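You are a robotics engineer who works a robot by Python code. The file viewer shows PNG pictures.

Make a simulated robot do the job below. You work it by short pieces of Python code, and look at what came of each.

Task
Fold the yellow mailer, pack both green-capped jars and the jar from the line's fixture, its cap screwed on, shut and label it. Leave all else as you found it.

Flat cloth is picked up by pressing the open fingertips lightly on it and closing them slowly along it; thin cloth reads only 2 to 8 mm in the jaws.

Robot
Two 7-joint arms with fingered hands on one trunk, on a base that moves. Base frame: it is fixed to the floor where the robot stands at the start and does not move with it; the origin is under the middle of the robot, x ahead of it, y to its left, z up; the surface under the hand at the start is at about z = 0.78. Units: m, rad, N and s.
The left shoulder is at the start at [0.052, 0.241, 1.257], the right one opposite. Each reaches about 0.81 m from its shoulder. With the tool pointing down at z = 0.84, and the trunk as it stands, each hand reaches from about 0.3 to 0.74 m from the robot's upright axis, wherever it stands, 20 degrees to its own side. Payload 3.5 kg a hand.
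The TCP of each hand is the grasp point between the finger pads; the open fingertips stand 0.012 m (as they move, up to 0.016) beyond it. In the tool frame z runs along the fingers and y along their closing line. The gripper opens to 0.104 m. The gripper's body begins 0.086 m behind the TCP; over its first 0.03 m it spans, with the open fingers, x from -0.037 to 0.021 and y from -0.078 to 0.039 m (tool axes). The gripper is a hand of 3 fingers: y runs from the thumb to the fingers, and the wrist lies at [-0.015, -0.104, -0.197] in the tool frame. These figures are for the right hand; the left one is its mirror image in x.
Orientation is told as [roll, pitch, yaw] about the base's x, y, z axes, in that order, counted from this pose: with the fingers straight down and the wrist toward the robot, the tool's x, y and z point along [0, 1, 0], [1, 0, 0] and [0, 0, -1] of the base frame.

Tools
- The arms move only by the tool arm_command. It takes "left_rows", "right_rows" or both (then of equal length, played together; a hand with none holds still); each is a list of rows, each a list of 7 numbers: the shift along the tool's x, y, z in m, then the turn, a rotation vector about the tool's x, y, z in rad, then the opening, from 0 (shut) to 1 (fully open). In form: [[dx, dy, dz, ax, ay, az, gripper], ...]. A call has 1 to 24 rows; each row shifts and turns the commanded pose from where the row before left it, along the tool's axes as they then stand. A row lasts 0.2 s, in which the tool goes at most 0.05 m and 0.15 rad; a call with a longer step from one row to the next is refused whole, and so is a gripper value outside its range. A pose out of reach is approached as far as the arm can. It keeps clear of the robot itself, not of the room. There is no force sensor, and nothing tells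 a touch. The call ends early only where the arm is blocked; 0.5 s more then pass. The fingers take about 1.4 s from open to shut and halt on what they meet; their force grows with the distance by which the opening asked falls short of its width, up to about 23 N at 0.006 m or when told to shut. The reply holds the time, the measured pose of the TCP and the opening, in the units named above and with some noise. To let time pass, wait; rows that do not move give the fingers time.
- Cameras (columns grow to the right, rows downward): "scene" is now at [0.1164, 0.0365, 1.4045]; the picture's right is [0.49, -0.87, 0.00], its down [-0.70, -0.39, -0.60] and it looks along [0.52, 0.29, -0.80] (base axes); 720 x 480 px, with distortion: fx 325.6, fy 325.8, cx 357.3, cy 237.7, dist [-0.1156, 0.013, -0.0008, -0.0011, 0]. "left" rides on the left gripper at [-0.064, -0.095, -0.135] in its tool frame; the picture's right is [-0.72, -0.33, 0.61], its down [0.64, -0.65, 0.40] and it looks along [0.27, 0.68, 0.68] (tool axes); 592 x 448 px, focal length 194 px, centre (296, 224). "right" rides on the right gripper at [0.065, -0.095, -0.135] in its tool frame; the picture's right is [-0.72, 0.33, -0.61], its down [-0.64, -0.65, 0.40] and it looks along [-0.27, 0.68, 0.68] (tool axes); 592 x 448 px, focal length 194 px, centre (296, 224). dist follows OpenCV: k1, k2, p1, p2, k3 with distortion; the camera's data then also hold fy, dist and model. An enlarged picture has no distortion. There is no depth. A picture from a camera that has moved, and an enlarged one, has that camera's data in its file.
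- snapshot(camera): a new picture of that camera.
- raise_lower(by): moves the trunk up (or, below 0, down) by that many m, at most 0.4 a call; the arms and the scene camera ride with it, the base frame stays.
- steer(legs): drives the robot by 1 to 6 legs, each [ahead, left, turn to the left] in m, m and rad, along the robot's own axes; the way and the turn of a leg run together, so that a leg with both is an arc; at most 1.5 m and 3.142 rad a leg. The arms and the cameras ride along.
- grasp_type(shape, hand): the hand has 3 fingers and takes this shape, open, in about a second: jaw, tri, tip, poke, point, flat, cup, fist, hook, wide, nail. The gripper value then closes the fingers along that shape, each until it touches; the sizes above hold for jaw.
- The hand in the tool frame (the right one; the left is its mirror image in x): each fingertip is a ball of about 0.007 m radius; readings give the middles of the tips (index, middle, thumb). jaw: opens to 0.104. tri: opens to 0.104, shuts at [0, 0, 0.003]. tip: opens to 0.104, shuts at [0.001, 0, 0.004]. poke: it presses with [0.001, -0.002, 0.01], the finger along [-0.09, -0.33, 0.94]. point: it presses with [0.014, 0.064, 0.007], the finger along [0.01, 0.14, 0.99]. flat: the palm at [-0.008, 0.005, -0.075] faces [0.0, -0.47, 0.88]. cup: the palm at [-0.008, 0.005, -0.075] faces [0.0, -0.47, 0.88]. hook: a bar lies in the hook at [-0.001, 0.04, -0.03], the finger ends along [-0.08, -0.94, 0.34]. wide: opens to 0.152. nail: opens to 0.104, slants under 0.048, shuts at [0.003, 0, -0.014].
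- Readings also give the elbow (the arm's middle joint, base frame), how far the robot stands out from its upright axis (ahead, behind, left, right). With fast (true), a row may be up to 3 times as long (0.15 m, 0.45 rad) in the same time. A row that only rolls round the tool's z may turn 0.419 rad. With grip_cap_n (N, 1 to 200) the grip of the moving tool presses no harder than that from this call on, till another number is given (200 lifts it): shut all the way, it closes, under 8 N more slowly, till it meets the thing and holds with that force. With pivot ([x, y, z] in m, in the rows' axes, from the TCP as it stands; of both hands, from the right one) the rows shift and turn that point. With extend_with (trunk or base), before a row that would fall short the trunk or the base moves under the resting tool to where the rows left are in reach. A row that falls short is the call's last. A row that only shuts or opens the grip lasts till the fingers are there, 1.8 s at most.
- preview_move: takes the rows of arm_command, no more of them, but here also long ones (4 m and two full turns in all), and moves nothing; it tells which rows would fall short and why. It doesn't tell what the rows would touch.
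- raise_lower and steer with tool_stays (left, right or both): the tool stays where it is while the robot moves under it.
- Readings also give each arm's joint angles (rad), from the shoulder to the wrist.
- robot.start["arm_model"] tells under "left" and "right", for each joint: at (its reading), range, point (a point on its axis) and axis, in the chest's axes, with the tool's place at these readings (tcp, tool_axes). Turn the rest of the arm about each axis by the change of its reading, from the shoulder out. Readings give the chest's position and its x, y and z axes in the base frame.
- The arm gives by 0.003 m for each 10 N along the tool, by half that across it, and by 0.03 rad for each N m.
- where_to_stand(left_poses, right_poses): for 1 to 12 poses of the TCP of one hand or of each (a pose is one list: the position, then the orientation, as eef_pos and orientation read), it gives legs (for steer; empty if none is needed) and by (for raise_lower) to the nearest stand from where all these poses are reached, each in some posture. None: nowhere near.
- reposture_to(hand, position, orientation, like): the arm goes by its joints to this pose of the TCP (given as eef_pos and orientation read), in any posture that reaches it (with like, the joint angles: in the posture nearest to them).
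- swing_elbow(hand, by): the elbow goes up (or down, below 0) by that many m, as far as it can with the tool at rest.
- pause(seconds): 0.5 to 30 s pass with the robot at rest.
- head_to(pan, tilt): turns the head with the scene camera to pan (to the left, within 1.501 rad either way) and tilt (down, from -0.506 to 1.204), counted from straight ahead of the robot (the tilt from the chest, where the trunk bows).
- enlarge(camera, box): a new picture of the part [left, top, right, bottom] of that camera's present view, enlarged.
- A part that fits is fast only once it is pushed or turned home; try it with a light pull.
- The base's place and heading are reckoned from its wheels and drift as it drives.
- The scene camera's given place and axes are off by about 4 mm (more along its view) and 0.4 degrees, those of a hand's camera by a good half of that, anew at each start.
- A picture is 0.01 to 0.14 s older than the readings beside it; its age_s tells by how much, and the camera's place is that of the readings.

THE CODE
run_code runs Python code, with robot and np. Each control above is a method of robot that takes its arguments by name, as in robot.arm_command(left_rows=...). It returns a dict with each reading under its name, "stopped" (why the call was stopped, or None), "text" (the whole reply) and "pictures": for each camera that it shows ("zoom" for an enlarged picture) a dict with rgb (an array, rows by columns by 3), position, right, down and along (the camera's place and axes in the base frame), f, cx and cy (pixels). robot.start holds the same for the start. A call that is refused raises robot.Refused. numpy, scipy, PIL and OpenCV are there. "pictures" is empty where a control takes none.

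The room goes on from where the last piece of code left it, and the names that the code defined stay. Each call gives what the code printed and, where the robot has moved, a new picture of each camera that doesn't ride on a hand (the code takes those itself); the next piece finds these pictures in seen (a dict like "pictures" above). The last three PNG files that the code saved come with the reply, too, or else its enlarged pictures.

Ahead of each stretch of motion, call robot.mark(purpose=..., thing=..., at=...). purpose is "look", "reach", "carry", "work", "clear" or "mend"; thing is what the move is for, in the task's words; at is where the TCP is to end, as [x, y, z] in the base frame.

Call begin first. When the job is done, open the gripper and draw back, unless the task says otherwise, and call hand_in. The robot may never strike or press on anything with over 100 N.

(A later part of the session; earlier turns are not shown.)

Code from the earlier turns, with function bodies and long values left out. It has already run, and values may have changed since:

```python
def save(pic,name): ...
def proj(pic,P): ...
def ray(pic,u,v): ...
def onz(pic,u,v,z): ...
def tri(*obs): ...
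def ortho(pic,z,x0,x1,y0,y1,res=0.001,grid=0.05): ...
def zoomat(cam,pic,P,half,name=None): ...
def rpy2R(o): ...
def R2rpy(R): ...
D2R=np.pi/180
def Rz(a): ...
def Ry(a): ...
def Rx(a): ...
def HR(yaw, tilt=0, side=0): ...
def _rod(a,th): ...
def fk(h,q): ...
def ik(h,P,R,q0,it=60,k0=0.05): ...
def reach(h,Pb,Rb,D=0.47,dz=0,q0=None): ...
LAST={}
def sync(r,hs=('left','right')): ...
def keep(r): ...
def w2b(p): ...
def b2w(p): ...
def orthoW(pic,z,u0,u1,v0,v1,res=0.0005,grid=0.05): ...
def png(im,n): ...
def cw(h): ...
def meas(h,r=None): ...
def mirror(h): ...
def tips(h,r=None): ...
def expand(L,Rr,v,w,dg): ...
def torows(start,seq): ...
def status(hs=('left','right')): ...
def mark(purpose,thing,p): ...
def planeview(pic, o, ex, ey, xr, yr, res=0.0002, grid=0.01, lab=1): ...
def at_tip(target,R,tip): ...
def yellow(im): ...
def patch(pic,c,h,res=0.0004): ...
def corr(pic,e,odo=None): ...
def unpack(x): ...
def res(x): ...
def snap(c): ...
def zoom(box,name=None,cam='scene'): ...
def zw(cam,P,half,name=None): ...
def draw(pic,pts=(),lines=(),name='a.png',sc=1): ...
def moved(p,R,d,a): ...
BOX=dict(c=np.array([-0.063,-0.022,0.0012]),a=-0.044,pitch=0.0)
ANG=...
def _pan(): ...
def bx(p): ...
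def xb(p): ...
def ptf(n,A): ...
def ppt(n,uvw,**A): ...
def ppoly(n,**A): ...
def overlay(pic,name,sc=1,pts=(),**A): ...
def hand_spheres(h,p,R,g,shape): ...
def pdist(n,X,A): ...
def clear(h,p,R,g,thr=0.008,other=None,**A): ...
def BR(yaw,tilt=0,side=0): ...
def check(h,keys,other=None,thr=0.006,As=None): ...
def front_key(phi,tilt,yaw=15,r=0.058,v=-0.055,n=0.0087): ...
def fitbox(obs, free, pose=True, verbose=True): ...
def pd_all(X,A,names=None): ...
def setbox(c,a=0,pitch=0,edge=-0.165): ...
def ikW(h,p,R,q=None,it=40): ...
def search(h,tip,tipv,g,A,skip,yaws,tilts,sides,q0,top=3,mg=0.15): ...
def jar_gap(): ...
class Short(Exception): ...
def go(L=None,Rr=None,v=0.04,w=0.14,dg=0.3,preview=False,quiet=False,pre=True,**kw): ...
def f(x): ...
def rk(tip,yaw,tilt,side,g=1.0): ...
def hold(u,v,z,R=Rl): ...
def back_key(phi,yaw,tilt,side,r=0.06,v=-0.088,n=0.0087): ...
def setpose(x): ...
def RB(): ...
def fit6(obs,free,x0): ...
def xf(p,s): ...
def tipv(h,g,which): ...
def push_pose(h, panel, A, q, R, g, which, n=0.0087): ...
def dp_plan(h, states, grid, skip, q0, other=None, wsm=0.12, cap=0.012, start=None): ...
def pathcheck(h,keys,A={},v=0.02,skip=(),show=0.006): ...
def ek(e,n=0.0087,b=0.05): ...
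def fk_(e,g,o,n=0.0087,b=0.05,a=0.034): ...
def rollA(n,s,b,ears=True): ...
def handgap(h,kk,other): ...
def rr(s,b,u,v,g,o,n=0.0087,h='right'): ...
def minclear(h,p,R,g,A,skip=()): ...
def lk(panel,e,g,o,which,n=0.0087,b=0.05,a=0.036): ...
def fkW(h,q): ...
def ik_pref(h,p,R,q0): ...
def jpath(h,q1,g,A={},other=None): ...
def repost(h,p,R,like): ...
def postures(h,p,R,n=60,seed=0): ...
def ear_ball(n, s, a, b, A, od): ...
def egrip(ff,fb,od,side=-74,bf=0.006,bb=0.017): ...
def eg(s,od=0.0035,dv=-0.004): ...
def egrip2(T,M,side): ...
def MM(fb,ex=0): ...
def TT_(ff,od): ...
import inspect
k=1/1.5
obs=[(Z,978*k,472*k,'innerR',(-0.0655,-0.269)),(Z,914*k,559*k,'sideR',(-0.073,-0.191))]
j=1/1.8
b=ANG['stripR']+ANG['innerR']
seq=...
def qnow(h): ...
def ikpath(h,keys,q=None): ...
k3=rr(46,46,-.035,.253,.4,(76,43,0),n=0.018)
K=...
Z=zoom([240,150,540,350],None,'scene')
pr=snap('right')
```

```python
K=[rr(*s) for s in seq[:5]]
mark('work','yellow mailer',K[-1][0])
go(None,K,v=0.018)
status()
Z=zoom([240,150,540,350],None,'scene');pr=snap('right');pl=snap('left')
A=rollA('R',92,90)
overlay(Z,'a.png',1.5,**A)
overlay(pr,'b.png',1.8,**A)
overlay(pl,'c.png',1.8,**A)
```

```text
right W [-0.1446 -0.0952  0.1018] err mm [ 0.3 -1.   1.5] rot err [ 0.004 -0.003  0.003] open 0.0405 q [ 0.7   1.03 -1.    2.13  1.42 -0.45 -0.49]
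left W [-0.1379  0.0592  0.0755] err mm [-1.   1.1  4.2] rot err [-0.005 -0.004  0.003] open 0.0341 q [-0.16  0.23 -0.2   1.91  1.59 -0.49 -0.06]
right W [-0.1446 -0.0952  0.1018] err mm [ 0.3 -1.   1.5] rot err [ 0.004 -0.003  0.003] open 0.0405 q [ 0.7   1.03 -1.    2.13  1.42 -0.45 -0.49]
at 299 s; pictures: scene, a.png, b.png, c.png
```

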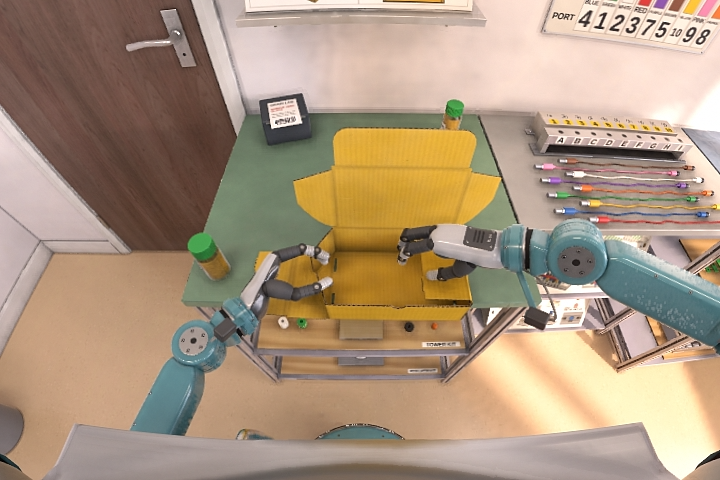

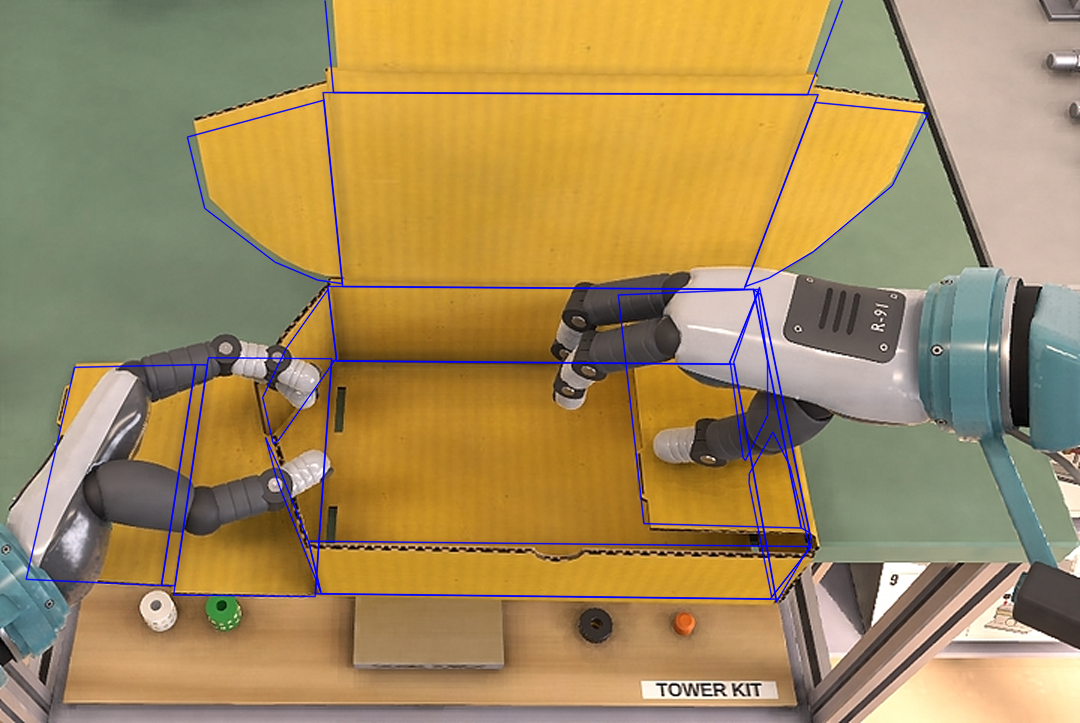

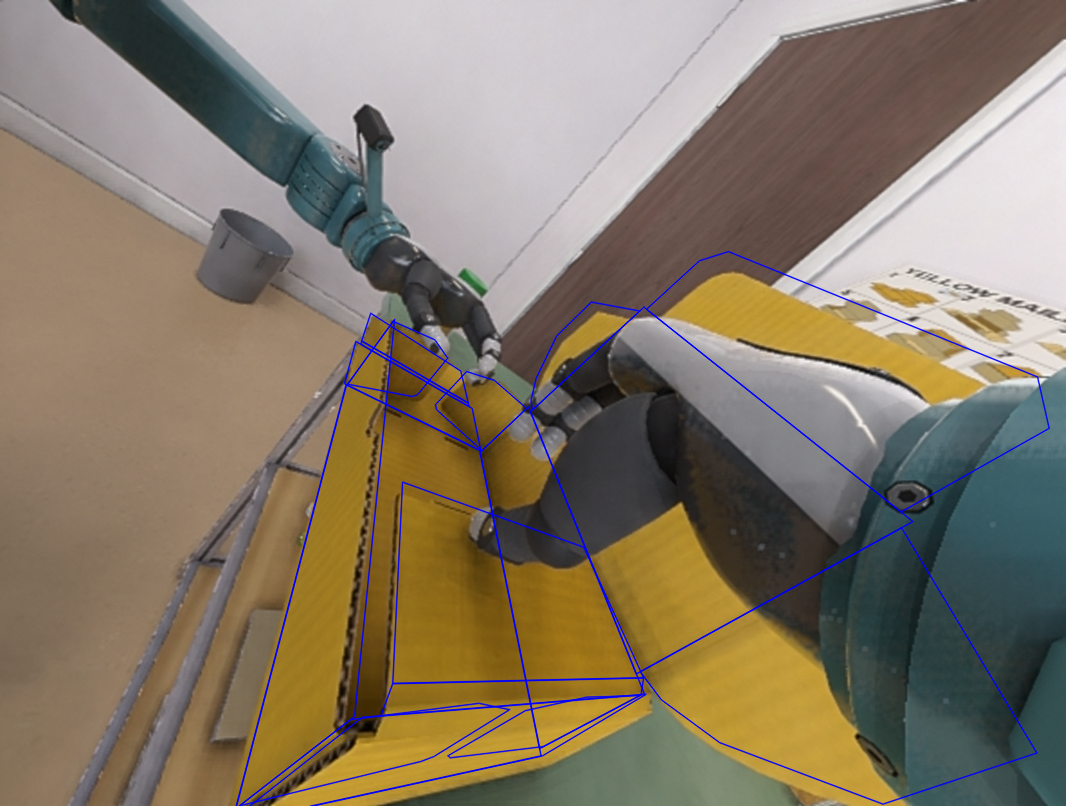

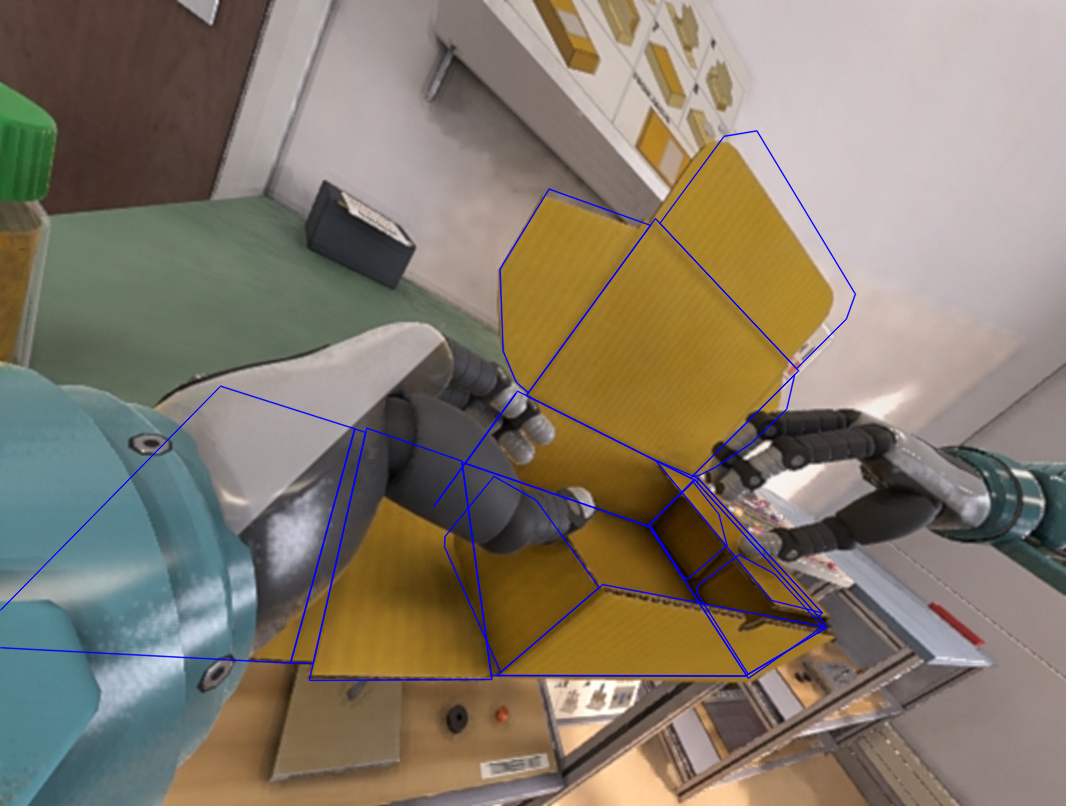

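```python
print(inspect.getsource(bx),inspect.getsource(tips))
tp=tips('right');print([np.round(xb(t),4) for t in tp])
T0=cw('right')[0]+cw('right')[1]@tipv('right',0.4,'thumb');print(xb(T0))
A=rollA('R',91,90);ANG.update(A)
def byTip(h,P,o,g,which):
    R=BR(*o);return (at_tip(P,R,tipv(h,g,which)),R,g)
H1=byTip('right',T0+[0,0,0.0005],(33,0,0),0.03,'thumb')
H0=byTip('right',T0,(50,16,0),0.15,'thumb')
F0=H1[0]+H1[1]@tipv('right',0.03,'fingers');print('F0',xb(F0),[xb(H1[0]+H1[1]@tipv('right',0.03,w)) for w in('index','middle')])
F1=F0+[0,-0.001,0]
H2=byTip('right',F0,(42,-14,0),0.15,'fingers')
H3=byTip('right',F1,(80,-6,0),0.72,'fingers')
H4=byTip('right',F1,(88,12,0),0.85,'fingers')
for H in(H0,H1,H2,H3,H4):
    print(np.round(H[0],3),[np.round(xb(H[0]+H[1]@tipv('right',H[2],w)),3) for w in('thumb','index','middle')],clear('right',*H,other=cw('left')))
ikpath('right',[H0,H1,H2,H3,H4]);
```

```text
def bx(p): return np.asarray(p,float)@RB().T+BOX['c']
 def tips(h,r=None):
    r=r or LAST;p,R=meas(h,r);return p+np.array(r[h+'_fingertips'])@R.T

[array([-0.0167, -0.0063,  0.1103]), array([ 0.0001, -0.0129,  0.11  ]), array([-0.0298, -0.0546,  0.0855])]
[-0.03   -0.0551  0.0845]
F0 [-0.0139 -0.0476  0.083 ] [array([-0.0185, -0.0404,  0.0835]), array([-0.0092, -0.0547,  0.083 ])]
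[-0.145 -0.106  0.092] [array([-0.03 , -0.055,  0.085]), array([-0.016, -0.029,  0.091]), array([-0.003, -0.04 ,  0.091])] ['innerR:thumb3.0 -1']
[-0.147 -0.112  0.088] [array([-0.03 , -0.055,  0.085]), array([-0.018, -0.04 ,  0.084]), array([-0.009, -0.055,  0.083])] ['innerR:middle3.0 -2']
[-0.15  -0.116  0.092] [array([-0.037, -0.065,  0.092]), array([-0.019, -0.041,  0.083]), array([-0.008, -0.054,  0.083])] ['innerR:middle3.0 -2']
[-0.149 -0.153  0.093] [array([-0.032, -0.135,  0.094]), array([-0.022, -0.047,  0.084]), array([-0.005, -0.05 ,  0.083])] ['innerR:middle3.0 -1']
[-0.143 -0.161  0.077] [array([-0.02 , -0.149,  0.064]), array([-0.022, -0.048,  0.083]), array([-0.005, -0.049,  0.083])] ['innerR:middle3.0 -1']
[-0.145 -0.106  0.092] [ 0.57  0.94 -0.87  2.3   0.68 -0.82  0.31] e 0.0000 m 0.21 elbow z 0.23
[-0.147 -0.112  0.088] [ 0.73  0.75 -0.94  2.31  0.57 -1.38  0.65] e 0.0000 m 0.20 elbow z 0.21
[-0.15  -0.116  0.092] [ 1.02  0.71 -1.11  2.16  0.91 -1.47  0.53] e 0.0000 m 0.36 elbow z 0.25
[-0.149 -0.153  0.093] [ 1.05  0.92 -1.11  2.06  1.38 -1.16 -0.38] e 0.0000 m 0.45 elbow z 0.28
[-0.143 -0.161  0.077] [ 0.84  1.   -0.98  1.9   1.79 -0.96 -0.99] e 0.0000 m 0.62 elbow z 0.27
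at 299 s; pictures: none, as the robot has not moved
```

```python
H0=byTip('right',T0+[0,0.001,0],(48,16,2),0.12,'thumb')
H1=byTip('right',T0+[0,0.0025,0.0005],(26,1,6),0.02,'thumb')
M0=H1[0]+H1[1]@tipv('right',0.02,'middle');print('M0',xb(M0))
H2=byTip('right',M0+[0,0.0005,0],(30,-10,7),0.10,'middle')
H2b=byTip('right',M0+[0,0.0005,0],(55,-8,6),0.40,'middle')
H3=byTip('right',M0,(80,-4,3),0.72,'middle')
H4=byTip('right',M0+[0,-0.002,0],(88,12,0),0.80,'middle')
H5=byTip('right',M0+[0,-0.004,-0.001],(88,33,0),0.78,'middle')
HK=[H0,H1,H2,H2b,H3,H4,H5]
for H in HK:
    print(np.round(H[0],3),[np.round(xb(H[0]+H[1]@tipv('right',H[2],w)),3) for w in('thumb','index','middle')],clear('right',*H,other=cw('left')))
ikpath('right',HK);
go(None,HK,v=0.015,dg=0.12,preview=True);
```

```text
M0 [-0.0104 -0.055   0.0822]
[-0.146 -0.106  0.091] [array([-0.03 , -0.054,  0.085]), array([-0.017, -0.031,  0.091]), array([-0.004, -0.042,  0.09 ])] ['innerR:thumb3.0 -1']
[-0.147 -0.111  0.088] [array([-0.03 , -0.053,  0.085]), array([-0.018, -0.04 ,  0.084]), array([-0.01 , -0.055,  0.082])] ['innerR:middle3.0 -3']
[-0.15  -0.113  0.091] [array([-0.036, -0.058,  0.09 ]), array([-0.019, -0.04 ,  0.085]), array([-0.01 , -0.054,  0.082])] ['innerR:middle3.0 -3']
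[-0.159 -0.132  0.092] [array([-0.05 , -0.094,  0.093]), array([-0.024, -0.045,  0.084]), array([-0.01 , -0.054,  0.082])] ['innerR:middle3.0 -3']
[-0.153 -0.158  0.091] [array([-0.036, -0.141,  0.091]), array([-0.027, -0.052,  0.084]), array([-0.01 , -0.055,  0.082])] ['innerR:middle3.0 -3']
[-0.148 -0.167  0.077] [array([-0.025, -0.152,  0.064]), array([-0.027, -0.056,  0.083]), array([-0.01 , -0.057,  0.082])] ['innerR:middle3.0 -2']
[-0.148 -0.162  0.06 ] [array([-0.024, -0.14 ,  0.031]), array([-0.027, -0.059,  0.082]), array([-0.01 , -0.059,  0.081])] ['innerR:middle3.0 -4']
[-0.146 -0.106  0.091] [ 0.55  0.93 -0.85  2.31  0.67 -0.82  0.35] e 0.0000 m 0.21 elbow z 0.23
[-0.147 -0.111  0.088] [ 0.66  0.76 -0.88  2.32  0.56 -1.35  0.76] e 0.0000 m 0.19 elbow z 0.21
[-0.15  -0.113  0.091] [ 0.89  0.75 -1.    2.2   0.85 -1.41  0.71] e 0.0000 m 0.31 elbow z 0.24
[-0.159 -0.132  0.092] [ 0.96  0.87 -1.05  2.15  1.14 -1.22  0.2 ] e 0.0000 m 0.36 elbow z 0.27
[-0.153 -0.158  0.091] [ 1.01  0.94 -1.07  2.03  1.46 -1.15 -0.44] e 0.0000 m 0.48 elbow z 0.28
[-0.148 -0.167  0.077] [ 0.81  1.01 -0.94  1.91  1.79 -0.97 -1.  ] e 0.0000 m 0.60 elbow z 0.27
[-0.148 -0.162  0.06 ] [ 0.46  0.88 -0.61  1.68  2.13 -1.05 -1.49] e 0.0000 m 0.74 elbow z 0.21
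23 rows; every row is in reach
at 299 s; pictures: scene
```

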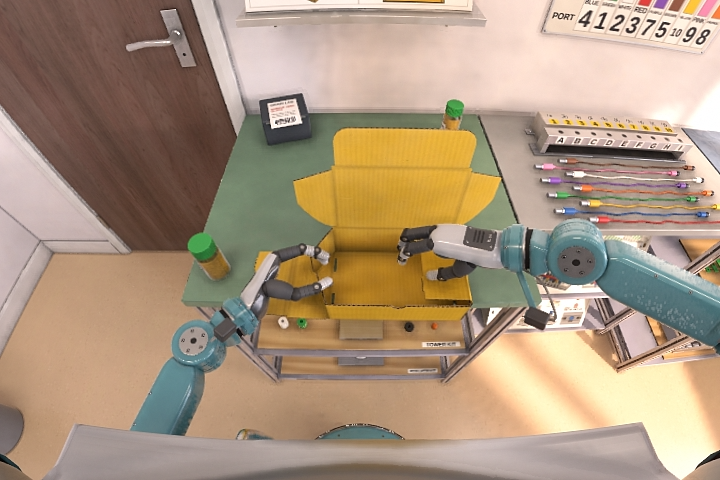

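```python
mark('work','yellow mailer',H5[0])
go(None,HK[:6],v=0.015,dg=0.12)
print([np.round(xb(t),4) for t in tips('right')])
Z=zoom([300,170,540,330],None,'scene');pr=snap('right');pl=snap('left')
overlay(Z,'a.png',1.5)
overlay(pr,'b.png',1.8)
```

```text
right W [-0.1474 -0.1672  0.077 ] err mm [ 0.5 -0.7 -0.2] rot err [-0.    -0.001 -0.008] open 0.0846 q [ 0.62  0.92 -0.69  1.91  1.67 -1.11 -0.96]
[array([-0.0269, -0.0561,  0.0824]), array([-0.0094, -0.0579,  0.0816]), array([-0.0245, -0.1527,  0.0621])]
at 303 s; pictures: scene, a.png, b.png
```

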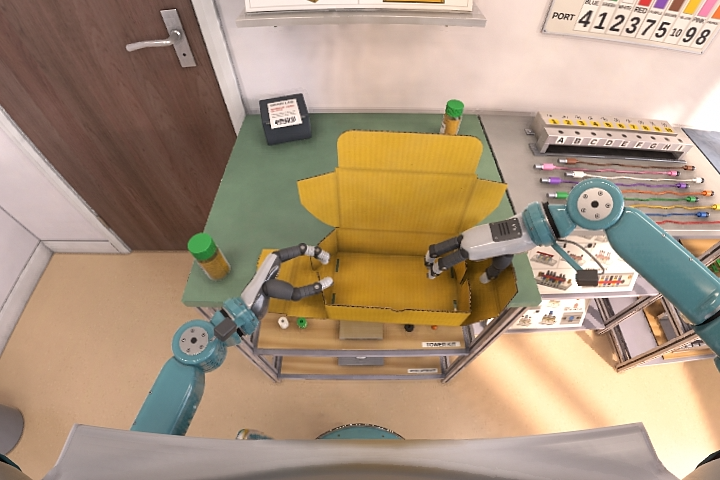

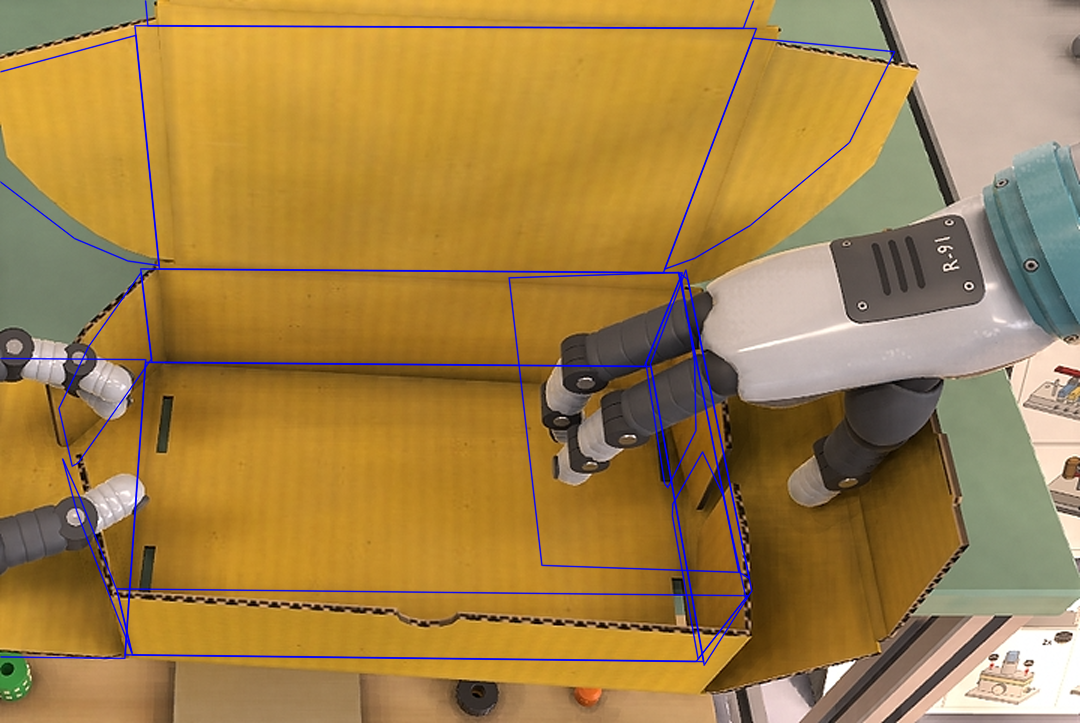

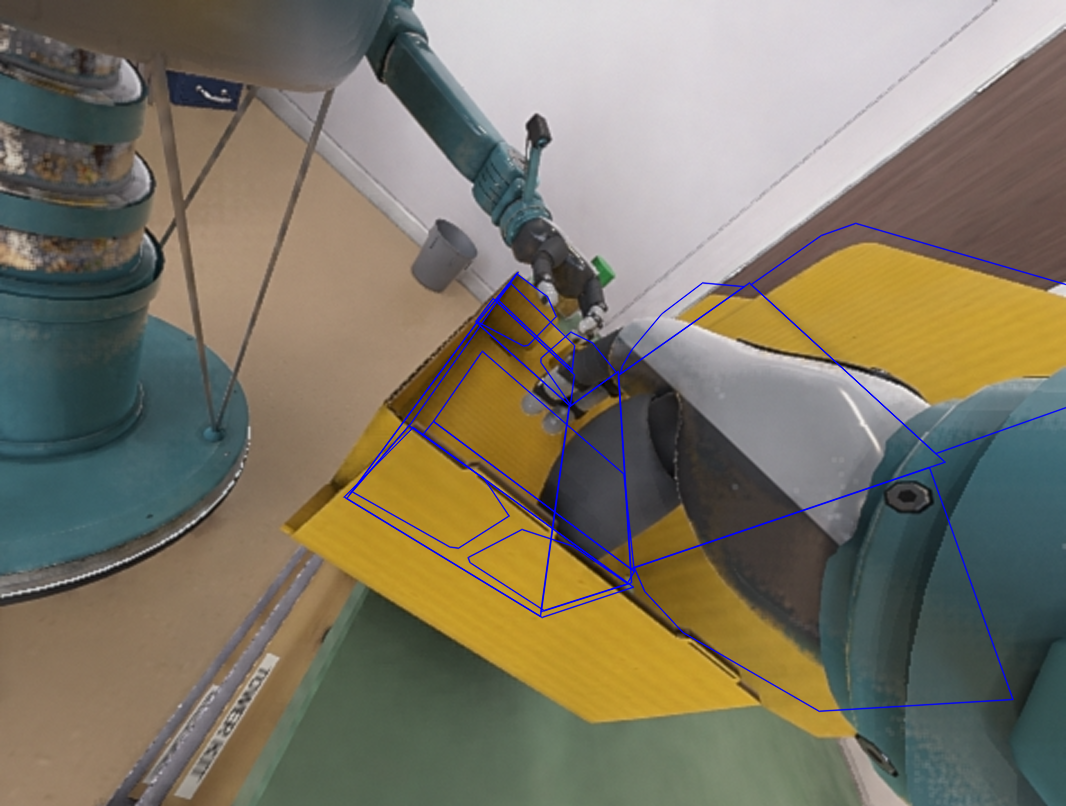

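```python
k=1/1.5
ANG.update(sideR=46,stripR=24,innerR=24,earFR=81,earBR=79)
obs=[(Z,130*k,657*k,'base',(-0.0715,0.118)),(Z,704*k,693*k,'base',(-0.0715,-0.118)),(Z,168*k,397*k,'base',(0.0525,0.1118)),(Z,162*k,451*k,'base',(0.0225,0.1118)),(Z,149*k,547*k,'base',(-0.0225,0.1118)),(Z,677*k,579*k,'base',(-0.0225,-0.1118)),
(Z,113*k,594*k,'front',(-0.144,0.115)),(Z,747*k,634*k,'front',(-0.144,-0.115)),(Z,156*k,267*k,'back',(0.1445,0.115)),(Z,878*k,652*k,'sideR',(-0.073,-0.191)),(Z,966*k,546*k,'innerR',(-0.0655,-0.269))]
fitbox(obs,['front','back','sideR','innerR'])
b=ANG['stripR']+ANG['innerR'];ANG['stripR']=ANG['innerR']=b/2;print(ANG['sideR'],b)
overlay(Z,'a.png',1.5)
status()
```

```text
c [-0.1301 -0.0642  0.0012] a -3.9 deg {'front': np.float64(86.0), 'back': np.float64(89.0), 'sideR': np.float64(47.1), 'innerR': np.float64(18.9)} res mm [3.6 0.3 0.4 1.6 0.6 0.3 0.6 0.8 0.2 0.8 1. ]
47.122999777555634 42.908713479852025
left W [-0.1367  0.0591  0.0734] err mm [0.2 1.1 2.1] rot err [-0.006  0.     0.002] open 0.0348 q [-0.15  0.23 -0.2   1.9   1.59 -0.5  -0.06]
right W [-0.1474 -0.1672  0.077 ] err mm [ 0.5 -0.7 -0.2] rot err [-0.    -0.001 -0.008] open 0.0846 q [ 0.62  0.92 -0.69  1.91  1.67 -1.11 -0.96]
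at 303 s; pictures: a.png
```

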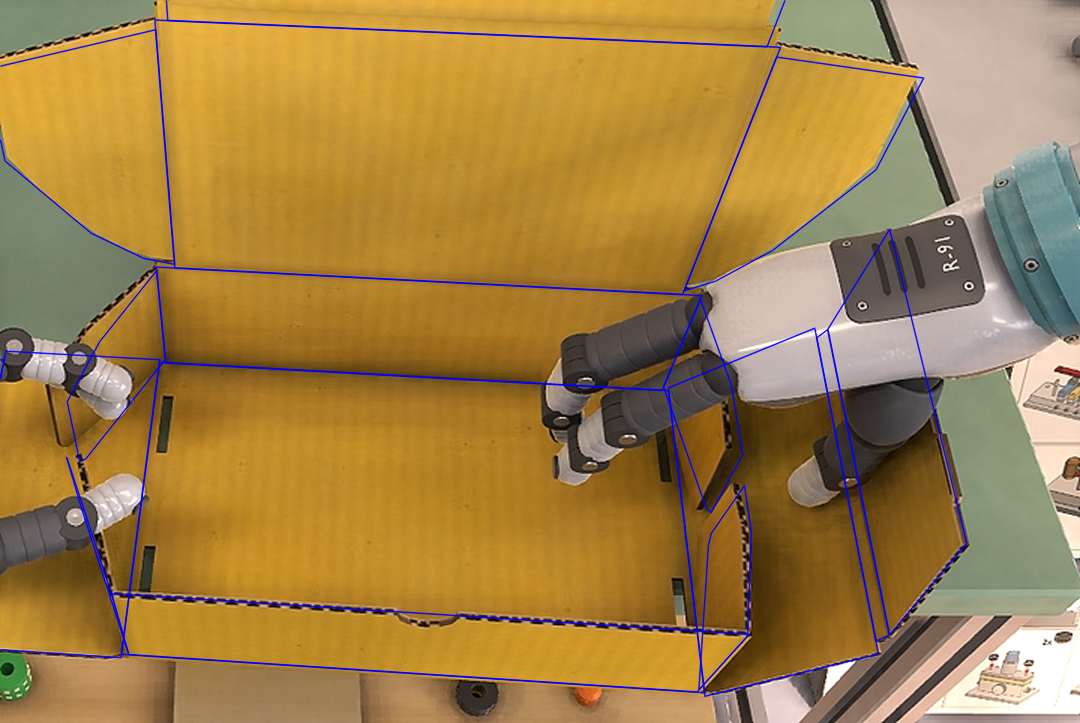

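```python
ANG.update(earBL=56,earFL=62,earBR=82)
def fr(s,b,c,g,t,u=-0.005,n=0.0087,h='right'):
    nm='R' if h=='right' else 'L';m=mirror(h)
    return push_pose(h,'inner'+nm,rollA(nm,s,b),(u,-c*m),BR(90*m,t,0),g,'fingers',n)
def show(h,kk,A,other=None):
    print(np.round(kk[0],3),'g %.2f'%kk[2],[np.round(xb(kk[0]+kk[1]@tipv(h,kk[2],w)),3) for w in('thumb','fingers')],clear(h,*kk,other=other,**A))
S2=[(47,45,.259,.72,38),(62,50,.256,.72,38),(78,57,.254,.72,36),(91,70,.251,.72,34),(91,90,.249,.72,30)]
k0=fr(47,43,.259,.72,38,n=0.017)
show('right',k0,{})
for s in S2: show('right',fr(*s),rollA('R',s[0],s[1]),cw('left'))
p,R,g=cw('right')
K=[(p+[0.002,0.004,0.05],R,0.76),(p+[0.004,-0.008,0.092],BR(90,18,0),0.72),(k0[0]+[0,0.008,0.06],BR(90,28,0),0.72),(k0[0]+[0,-0.002,0.025],BR(90,36,0),0.72),k0]
pathcheck('right',K)
ikpath('right',K+[fr(*s) for s in S2]);
```

```text
[-0.153 -0.288  0.098] g 0.72 [array([-0.007, -0.259,  0.067]), array([-0.005, -0.187,  0.121])] []
[-0.152 -0.277  0.098] g 0.72 [array([-0.008, -0.248,  0.068]), array([-0.005, -0.177,  0.121])] ['innerR:middle3.0 1']
[-0.15  -0.24   0.105] g 0.72 [array([-0.008, -0.211,  0.075]), array([-0.005, -0.139,  0.128])] ['innerR:middle3.0 1']
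[-0.147 -0.199  0.102] g 0.72 [array([-0.008, -0.171,  0.073]), array([-0.005, -0.098,  0.124])] ['innerR:index3.0 1']
[-0.145 -0.168  0.084] g 0.72 [array([-0.007, -0.141,  0.056]), array([-0.005, -0.065,  0.104])] ['innerR:index3.0 1']
[-0.145 -0.164  0.068] g 0.72 [array([-0.008, -0.139,  0.043]), array([-0.005, -0.061,  0.086])] ['innerR:index3.0 1']
  step 0 [-0.147 -0.165  0.094] 3 innerR:thumb1.2
  step 1 [-0.147 -0.164  0.11 ] 6 innerR:thumb1.8
min clearance 3 innerR:thumb1.2
[-0.146 -0.163  0.127] [ 0.73  0.94 -0.67  1.98  1.72 -1.17 -0.85] e 0.0000 m 0.53 elbow z 0.25
[-0.144 -0.175  0.169] [ 0.7   1.   -0.55  1.99  1.87 -1.17 -0.89] e 0.0000 m 0.52 elbow z 0.26
[-0.153 -0.28   0.158] [ 0.34  1.09 -0.18  1.74  2.2  -1.35 -1.34] e 0.0000 m 0.66 elbow z 0.27
[-0.153 -0.29   0.123] [ 0.27  0.92 -0.07  1.56  2.19 -1.49 -1.48] e 0.0000 m 0.51 elbow z 0.22
[-0.153 -0.288  0.098] [ 0.26  0.83 -0.05  1.48  2.14 -1.54 -1.54] e 0.0000 m 0.46 elbow z 0.20
[-0.152 -0.277  0.098] [ 0.26  0.81 -0.04  1.51  2.11 -1.53 -1.51] e 0.0000 m 0.47 elbow z 0.20
[-0.15  -0.24   0.105] [ 0.26  0.76 -0.06  1.62  2.06 -1.46 -1.43] e 0.0000 m 0.55 elbow z 0.19
[-0.147 -0.199  0.102] [ 0.28  0.72 -0.13  1.71  1.97 -1.37 -1.34] e 0.0000 m 0.64 elbow z 0.18
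[-0.145 -0.168  0.084] [ 0.3   0.67 -0.21  1.73  1.88 -1.3  -1.31] e 0.0000 m 0.70 elbow z 0.17
[-0.145 -0.164  0.068] [ 0.32  0.68 -0.27  1.74  1.81 -1.27 -1.29] e 0.0000 m 0.73 elbow z 0.17
at 303 s; pictures: none, as the robot has not moved
```

```python
K[0]=(p+[0.002,0.012,0.05],R,0.74)
pathcheck('right',K)
mark('mend','yellow mailer',k0[0])
go(None,K,v=[0.03,0.035,0.04,0.03,0.02])
pr0=snap('right');overlay(pr0,'c.png',1.8)
K2=[fr(*s) for s in S2]
mark('work','yellow mailer',K2[-1][0])
go(None,K2,v=0.018)
print([np.round(xb(t),4) for t in tips('right')])
Z=zoom([300,170,540,330],None,'scene');pr=snap('right')
A=rollA('R',91,90)
overlay(Z,'a.png',1.5,**A)
overlay(pr,'b.png',1.8,**A)
```

```text
step 0 [-0.147 -0.163  0.094] 6 innerR:thumb1.2
min clearance 6 innerR:thumb1.2
right W [-0.1539 -0.2861  0.0982] err mm [-0.8  1.9  0.3] rot err [ 0.001  0.001 -0.004] open 0.0736 q [ 0.3   1.   -0.29  1.48  2.35 -1.39 -1.66]
right W [-0.1434 -0.1649  0.0692] err mm [ 1.1 -0.4  1.1] rot err [ 0.005 -0.005 -0.   ] open 0.0749 q [ 0.44  0.88 -0.55  1.74  2.03 -1.06 -1.38]
[array([-0.0121, -0.0601,  0.0862]), array([ 0.0048, -0.0611,  0.087 ]), array([-0.0069, -0.1387,  0.0425])]
at 309 s; pictures: scene, c.png, a.png, b.png
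```

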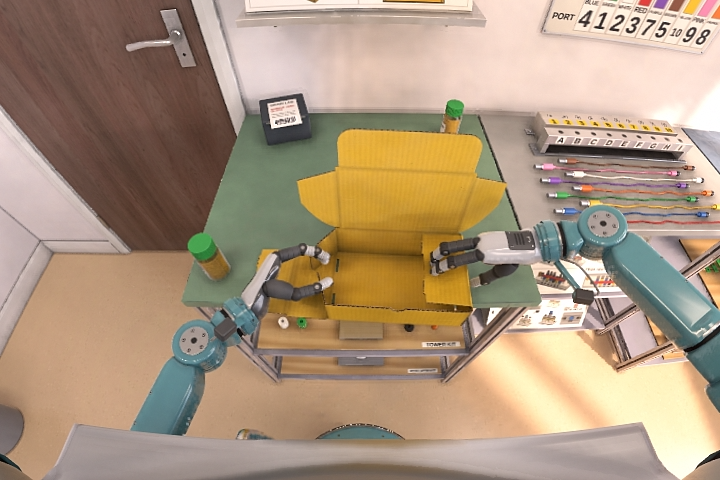

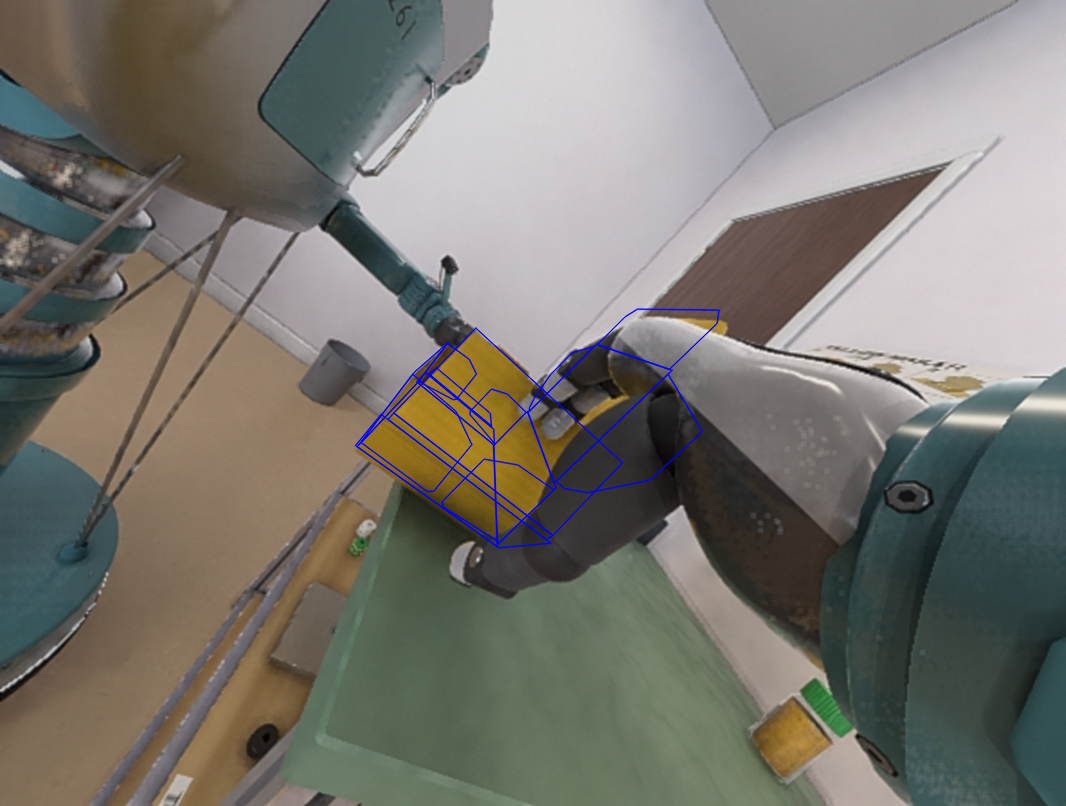

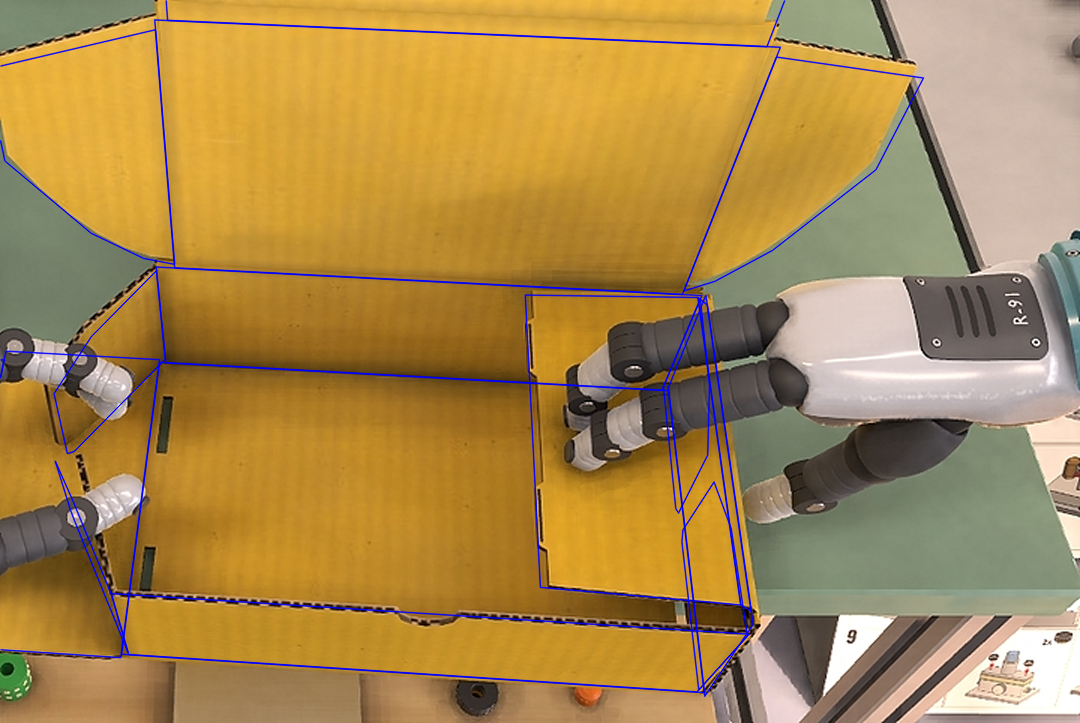

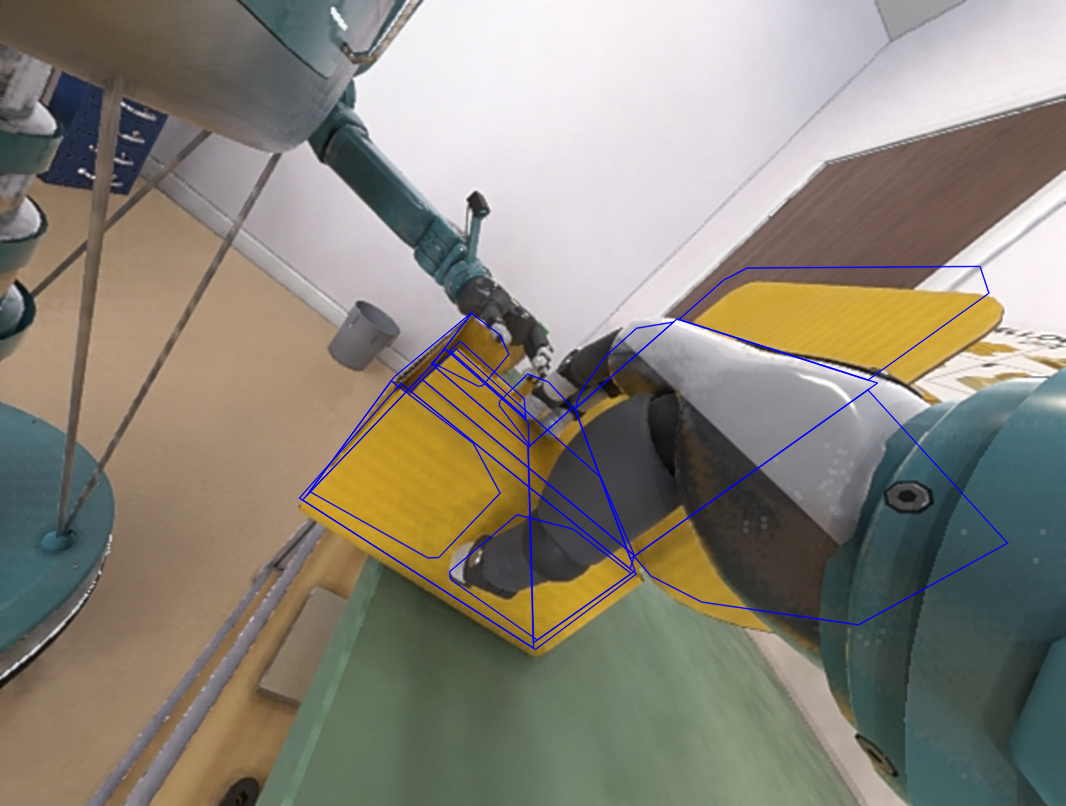

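```python
def pinch(h,T,F,u=None):
    # T,F in box frame: thumb centre and mid-fingers centre
    T=np.array(T,float);F=np.array(F,float);m=mirror(h);d=F-T;L=np.hypot(d[1],d[2]);g=float(np.clip(((np.sqrt(max(L*L-0.002**2,0))-0.0005)/2-0.007)/0.052,0,1))
    t=np.degrees(np.arctan2(d[2],d[1]*m)+np.arctan2(0.002,L));R=BR(90*m,t,0)
    return (at_tip(bx(F),R,tipv(h,g,'fingers')),R,g),t
def Fpt(h,s,b,c,u=-0.005,n=0.0087):
    nm='R' if h=='right' else 'L';return xb(ppt('inner'+nm,[u,-c*mirror(h),-n],**rollA(nm,s,b)))
S3=[(105,.248,-0.132,0.037),(120,.247,-0.129,0.033),(135,.246,-0.128,0.030),(150,.245,-0.1275,0.028),(165,.244,-0.1275,0.027)]
K3=[]
for b,c,tv,tz in S3:
    kk,t=pinch('right',(0,tv,tz),Fpt('right',90.5,b,c));K3.append(kk);print(b,'tilt %.0f'%t,end=' ');show('right',kk,rollA('R',90.5,b),cw('left'))
ikpath('right',K3);
mark('work','yellow mailer',K3[3][0])
go(None,K3[:2],v=0.008,dg=0.07)
e=meas('right')[0]-cw('right')[0];print([np.round(xb(t),4) for t in tips('right')])
if np.linalg.norm(e)<0.005:
    go(None,K3[2:4],v=0.008,dg=0.07)
    print([np.round(xb(t),4) for t in tips('right')])
status(['left'])
Z=zoom([300,170,540,330],None,'scene');pr=snap('right')
A=rollA('R',90.5,150)
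overlay(Z,'a.png',1.5,**A)
zw('left',bx([0,-0.1,0.03]),60,'b.png');
```

```text
105 tilt 28 [-0.144 -0.161  0.059] g 0.62 [array([-0.008, -0.132,  0.037]), array([-0.005, -0.061,  0.072])] ['earFR:thumb3.0 8', 'sideR:thumb3.0 5', 'innerR:index3.0 1']
120 tilt 24 [-0.144 -0.161  0.05 ] g 0.53 [array([-0.007, -0.129,  0.033]), array([-0.005, -0.065,  0.059])] ['earFR:thumb3.0 5', 'sideR:thumb3.0 2', 'innerR:index3.0 1']
135 tilt 19 [-0.144 -0.164  0.043] g 0.43 [array([-0.008, -0.128,  0.03 ]), array([-0.005, -0.071,  0.047])] ['earFR:thumb3.0 4', 'sideR:thumb3.0 1', 'innerR:index3.0 0']
150 tilt 14 [-0.145 -0.168  0.037] g 0.33 [array([-0.008, -0.128,  0.028]), array([-0.005, -0.08 ,  0.038])] ['earFR:thumb3.0 3', 'sideR:thumb3.0 0', 'innerR:index3.0 0']
165 tilt 10 [-0.145 -0.173  0.033] g 0.22 [array([-0.008, -0.128,  0.027]), array([-0.005, -0.09 ,  0.031])] ['earFR:thumb3.0 3', 'sideR:thumb3.0 0', 'innerR:middle3.0 0']
[-0.144 -0.161  0.059] [ 0.42  0.82 -0.51  1.74  1.92 -1.1  -1.32] e 0.0000 m 0.78 elbow z 0.20
[-0.144 -0.161  0.05 ] [ 0.43  0.81 -0.51  1.76  1.81 -1.11 -1.25] e 0.0000 m 0.76 elbow z 0.20
[-0.144 -0.164  0.043] [ 0.46  0.81 -0.55  1.78  1.72 -1.11 -1.17] e 0.0000 m 0.73 elbow z 0.20
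[-0.145 -0.168  0.037] [ 0.49  0.83 -0.59  1.81  1.64 -1.12 -1.1 ] e 0.0000 m 0.71 elbow z 0.21
[-0.145 -0.173  0.033] [ 0.54  0.84 -0.65  1.83  1.57 -1.13 -1.03] e 0.0000 m 0.69 elbow z 0.21
right W [-0.1437 -0.1634  0.0507] err mm [ 0.6 -2.2  0.6] rot err [ 0.002 -0.003 -0.001] open 0.0545 q [ 0.48  0.88 -0.62  1.76  1.89 -1.03 -1.28]
[array([-0.0124, -0.0651,  0.06  ]), array([ 0.0024, -0.0656,  0.0602]), array([-0.0059, -0.128 ,  0.0339])]
right W [-0.1454 -0.1696  0.0378] err mm [-0.6 -2.   0.6] rot err [-0.002  0.002 -0.001] open 0.0384 q [ 0.56  0.89 -0.7   1.81  1.7  -1.04 -1.1 ]
[array([-0.0139, -0.0806,  0.0398]), array([ 0.0032, -0.0799,  0.0403]), array([-0.0087, -0.1281,  0.0291])]
left W [-0.1368  0.0589  0.0731] err mm [0.2 0.9 1.8] rot err [-0.006  0.002  0.002] open 0.0349 q [-0.15  0.23 -0.2   1.9   1.6  -0.5  -0.06]
at 313 s; pictures: scene, a.png, b.png
```

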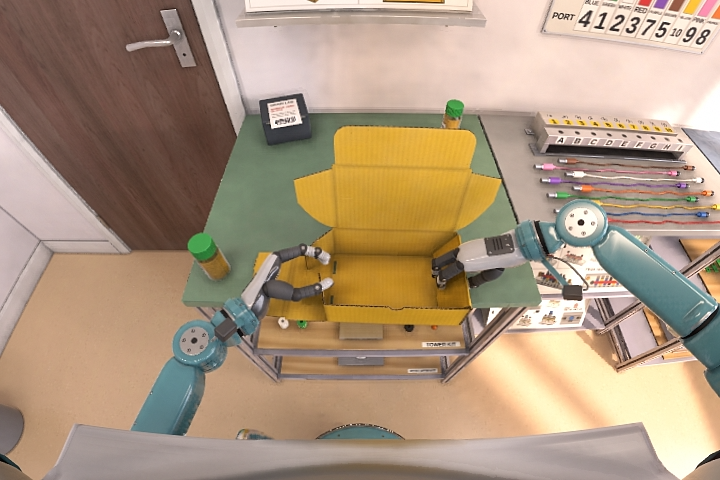

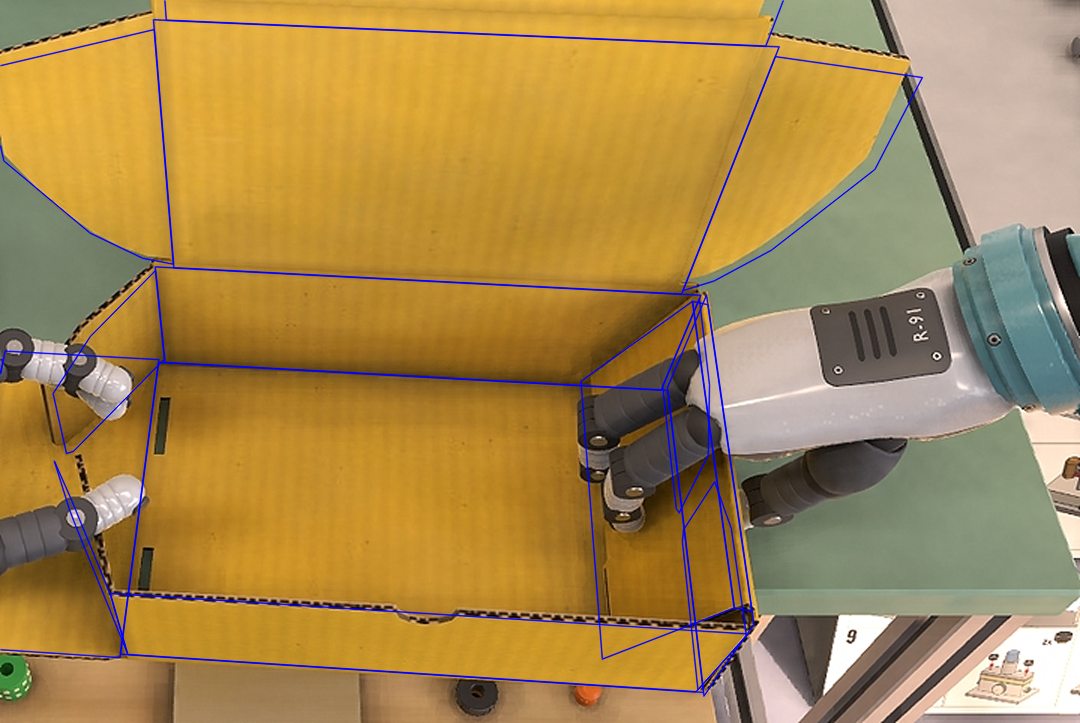

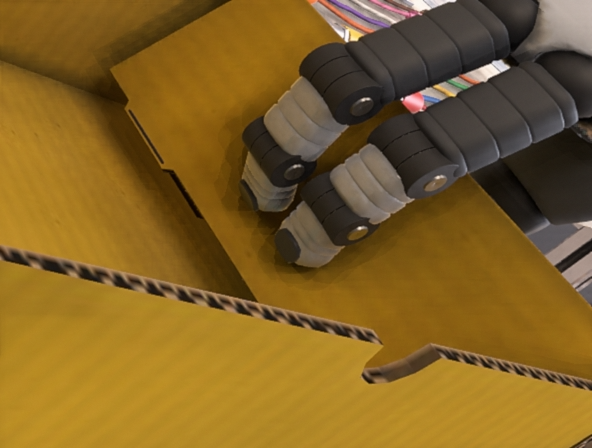

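```python
BOX['c'][:2]+=[0.001,0.0008];BOX['a']+=0.5*D2R
kf=(bx([-0.007,-0.1135,0.031]),BR(90,5,0),0.10)
kf2=(bx([-0.007,-0.1137,0.0305]),BR(90,3,0),0.0)
mark('work','yellow mailer',kf2[0])
r=go(None,[K3[4],kf],v=0.006,dg=0.06)
print([np.round(xb(t),4) for t in tips('right')]);print(r['text'])
r=go(None,[kf2],v=0.006,dg=0.05)
print([np.round(xb(t),4) for t in tips('right')])
Z=zoom([380,210,500,330],'a.png','scene')
zw('left',bx([0,-0.1,0.03]),60,'b.png');pr=snap('right');save(pr,'c.png')
```

```text
right W [-0.1421 -0.1768  0.0307] err mm [ 0.9 -0.6 -1.5] rot err [-0.006 -0.004 -0.004] open 0.0171 q [ 0.65  0.88 -0.78  1.85  1.53 -1.11 -0.94]
[array([-0.0123, -0.1023,  0.0286]), array([ 0.0059, -0.1012,  0.0293]), array([-0.0074, -0.1207,  0.0287])]
time_s: 314.5
left_eef_pos: [0.3698, 0.3213, 0.852]
left_orientation: [-1.405, -0.096, 0.334]
left_opening: 0.0353
left_shape: jaw
left_fingertips: [[-0.0061, 0.0253, 0.0038], [0.011, 0.0263, 0.0046], [-0.0059, -0.0236, 0.0025]]
left_joint angles: [-0.154, 0.232, -0.202, 1.902, 1.595, -0.496, -0.068]
left_elbow: [-0.0696, 0.4934, 0.8922]
right_eef_pos: [0.4074, 0.0886, 0.8107]
right_orientation: [-0.004, -0.082, 1.687]
right_opening: 0.0171
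right_shape: jaw
right_fingertips: [[0.0063, 0.0116, 0.0018], [-0.0119, 0.0128, 0.0013], [0.0013, -0.0067, 0.0002]]
right_joint angles: [0.648, 0.883, -0.78, 1.847, 1.527, -1.114, -0.942]
right_elbow: [0.2386, -0.2284, 1.0127]
right joints allow a turn about the tool's z of: [2.618, -2.793]
trunk travel left (down, up): [-0.279, 0.475]
robot x, y, heading: [-0.0352, 0.1902, 0.182]
stands out: [0.474, 0.24, 0.364, 0.538]
chest position: [0.0212, 0.1987, 1.1856]
chest axes: [[0.9736, 0.1766, -0.1447], [-0.1785, 0.9839, 0.0003], [0.1424, 0.0256, 0.9895]]
head pan, tilt: [0.0, 0.951]
right W [-0.1418 -0.1767  0.0306] err mm [ 1.1 -0.2 -1.1] rot err [-0.004  0.002 -0.005] open 0.0125 q [ 0.67  0.87 -0.8   1.85  1.49 -1.14 -0.9 ]
[array([-0.0114, -0.1026,  0.0265]), array([ 0.0061, -0.1011,  0.0287]), array([-0.0058, -0.121 ,  0.0278])]
at 315 s; pictures: scene, a.png, b.png, c.png
```

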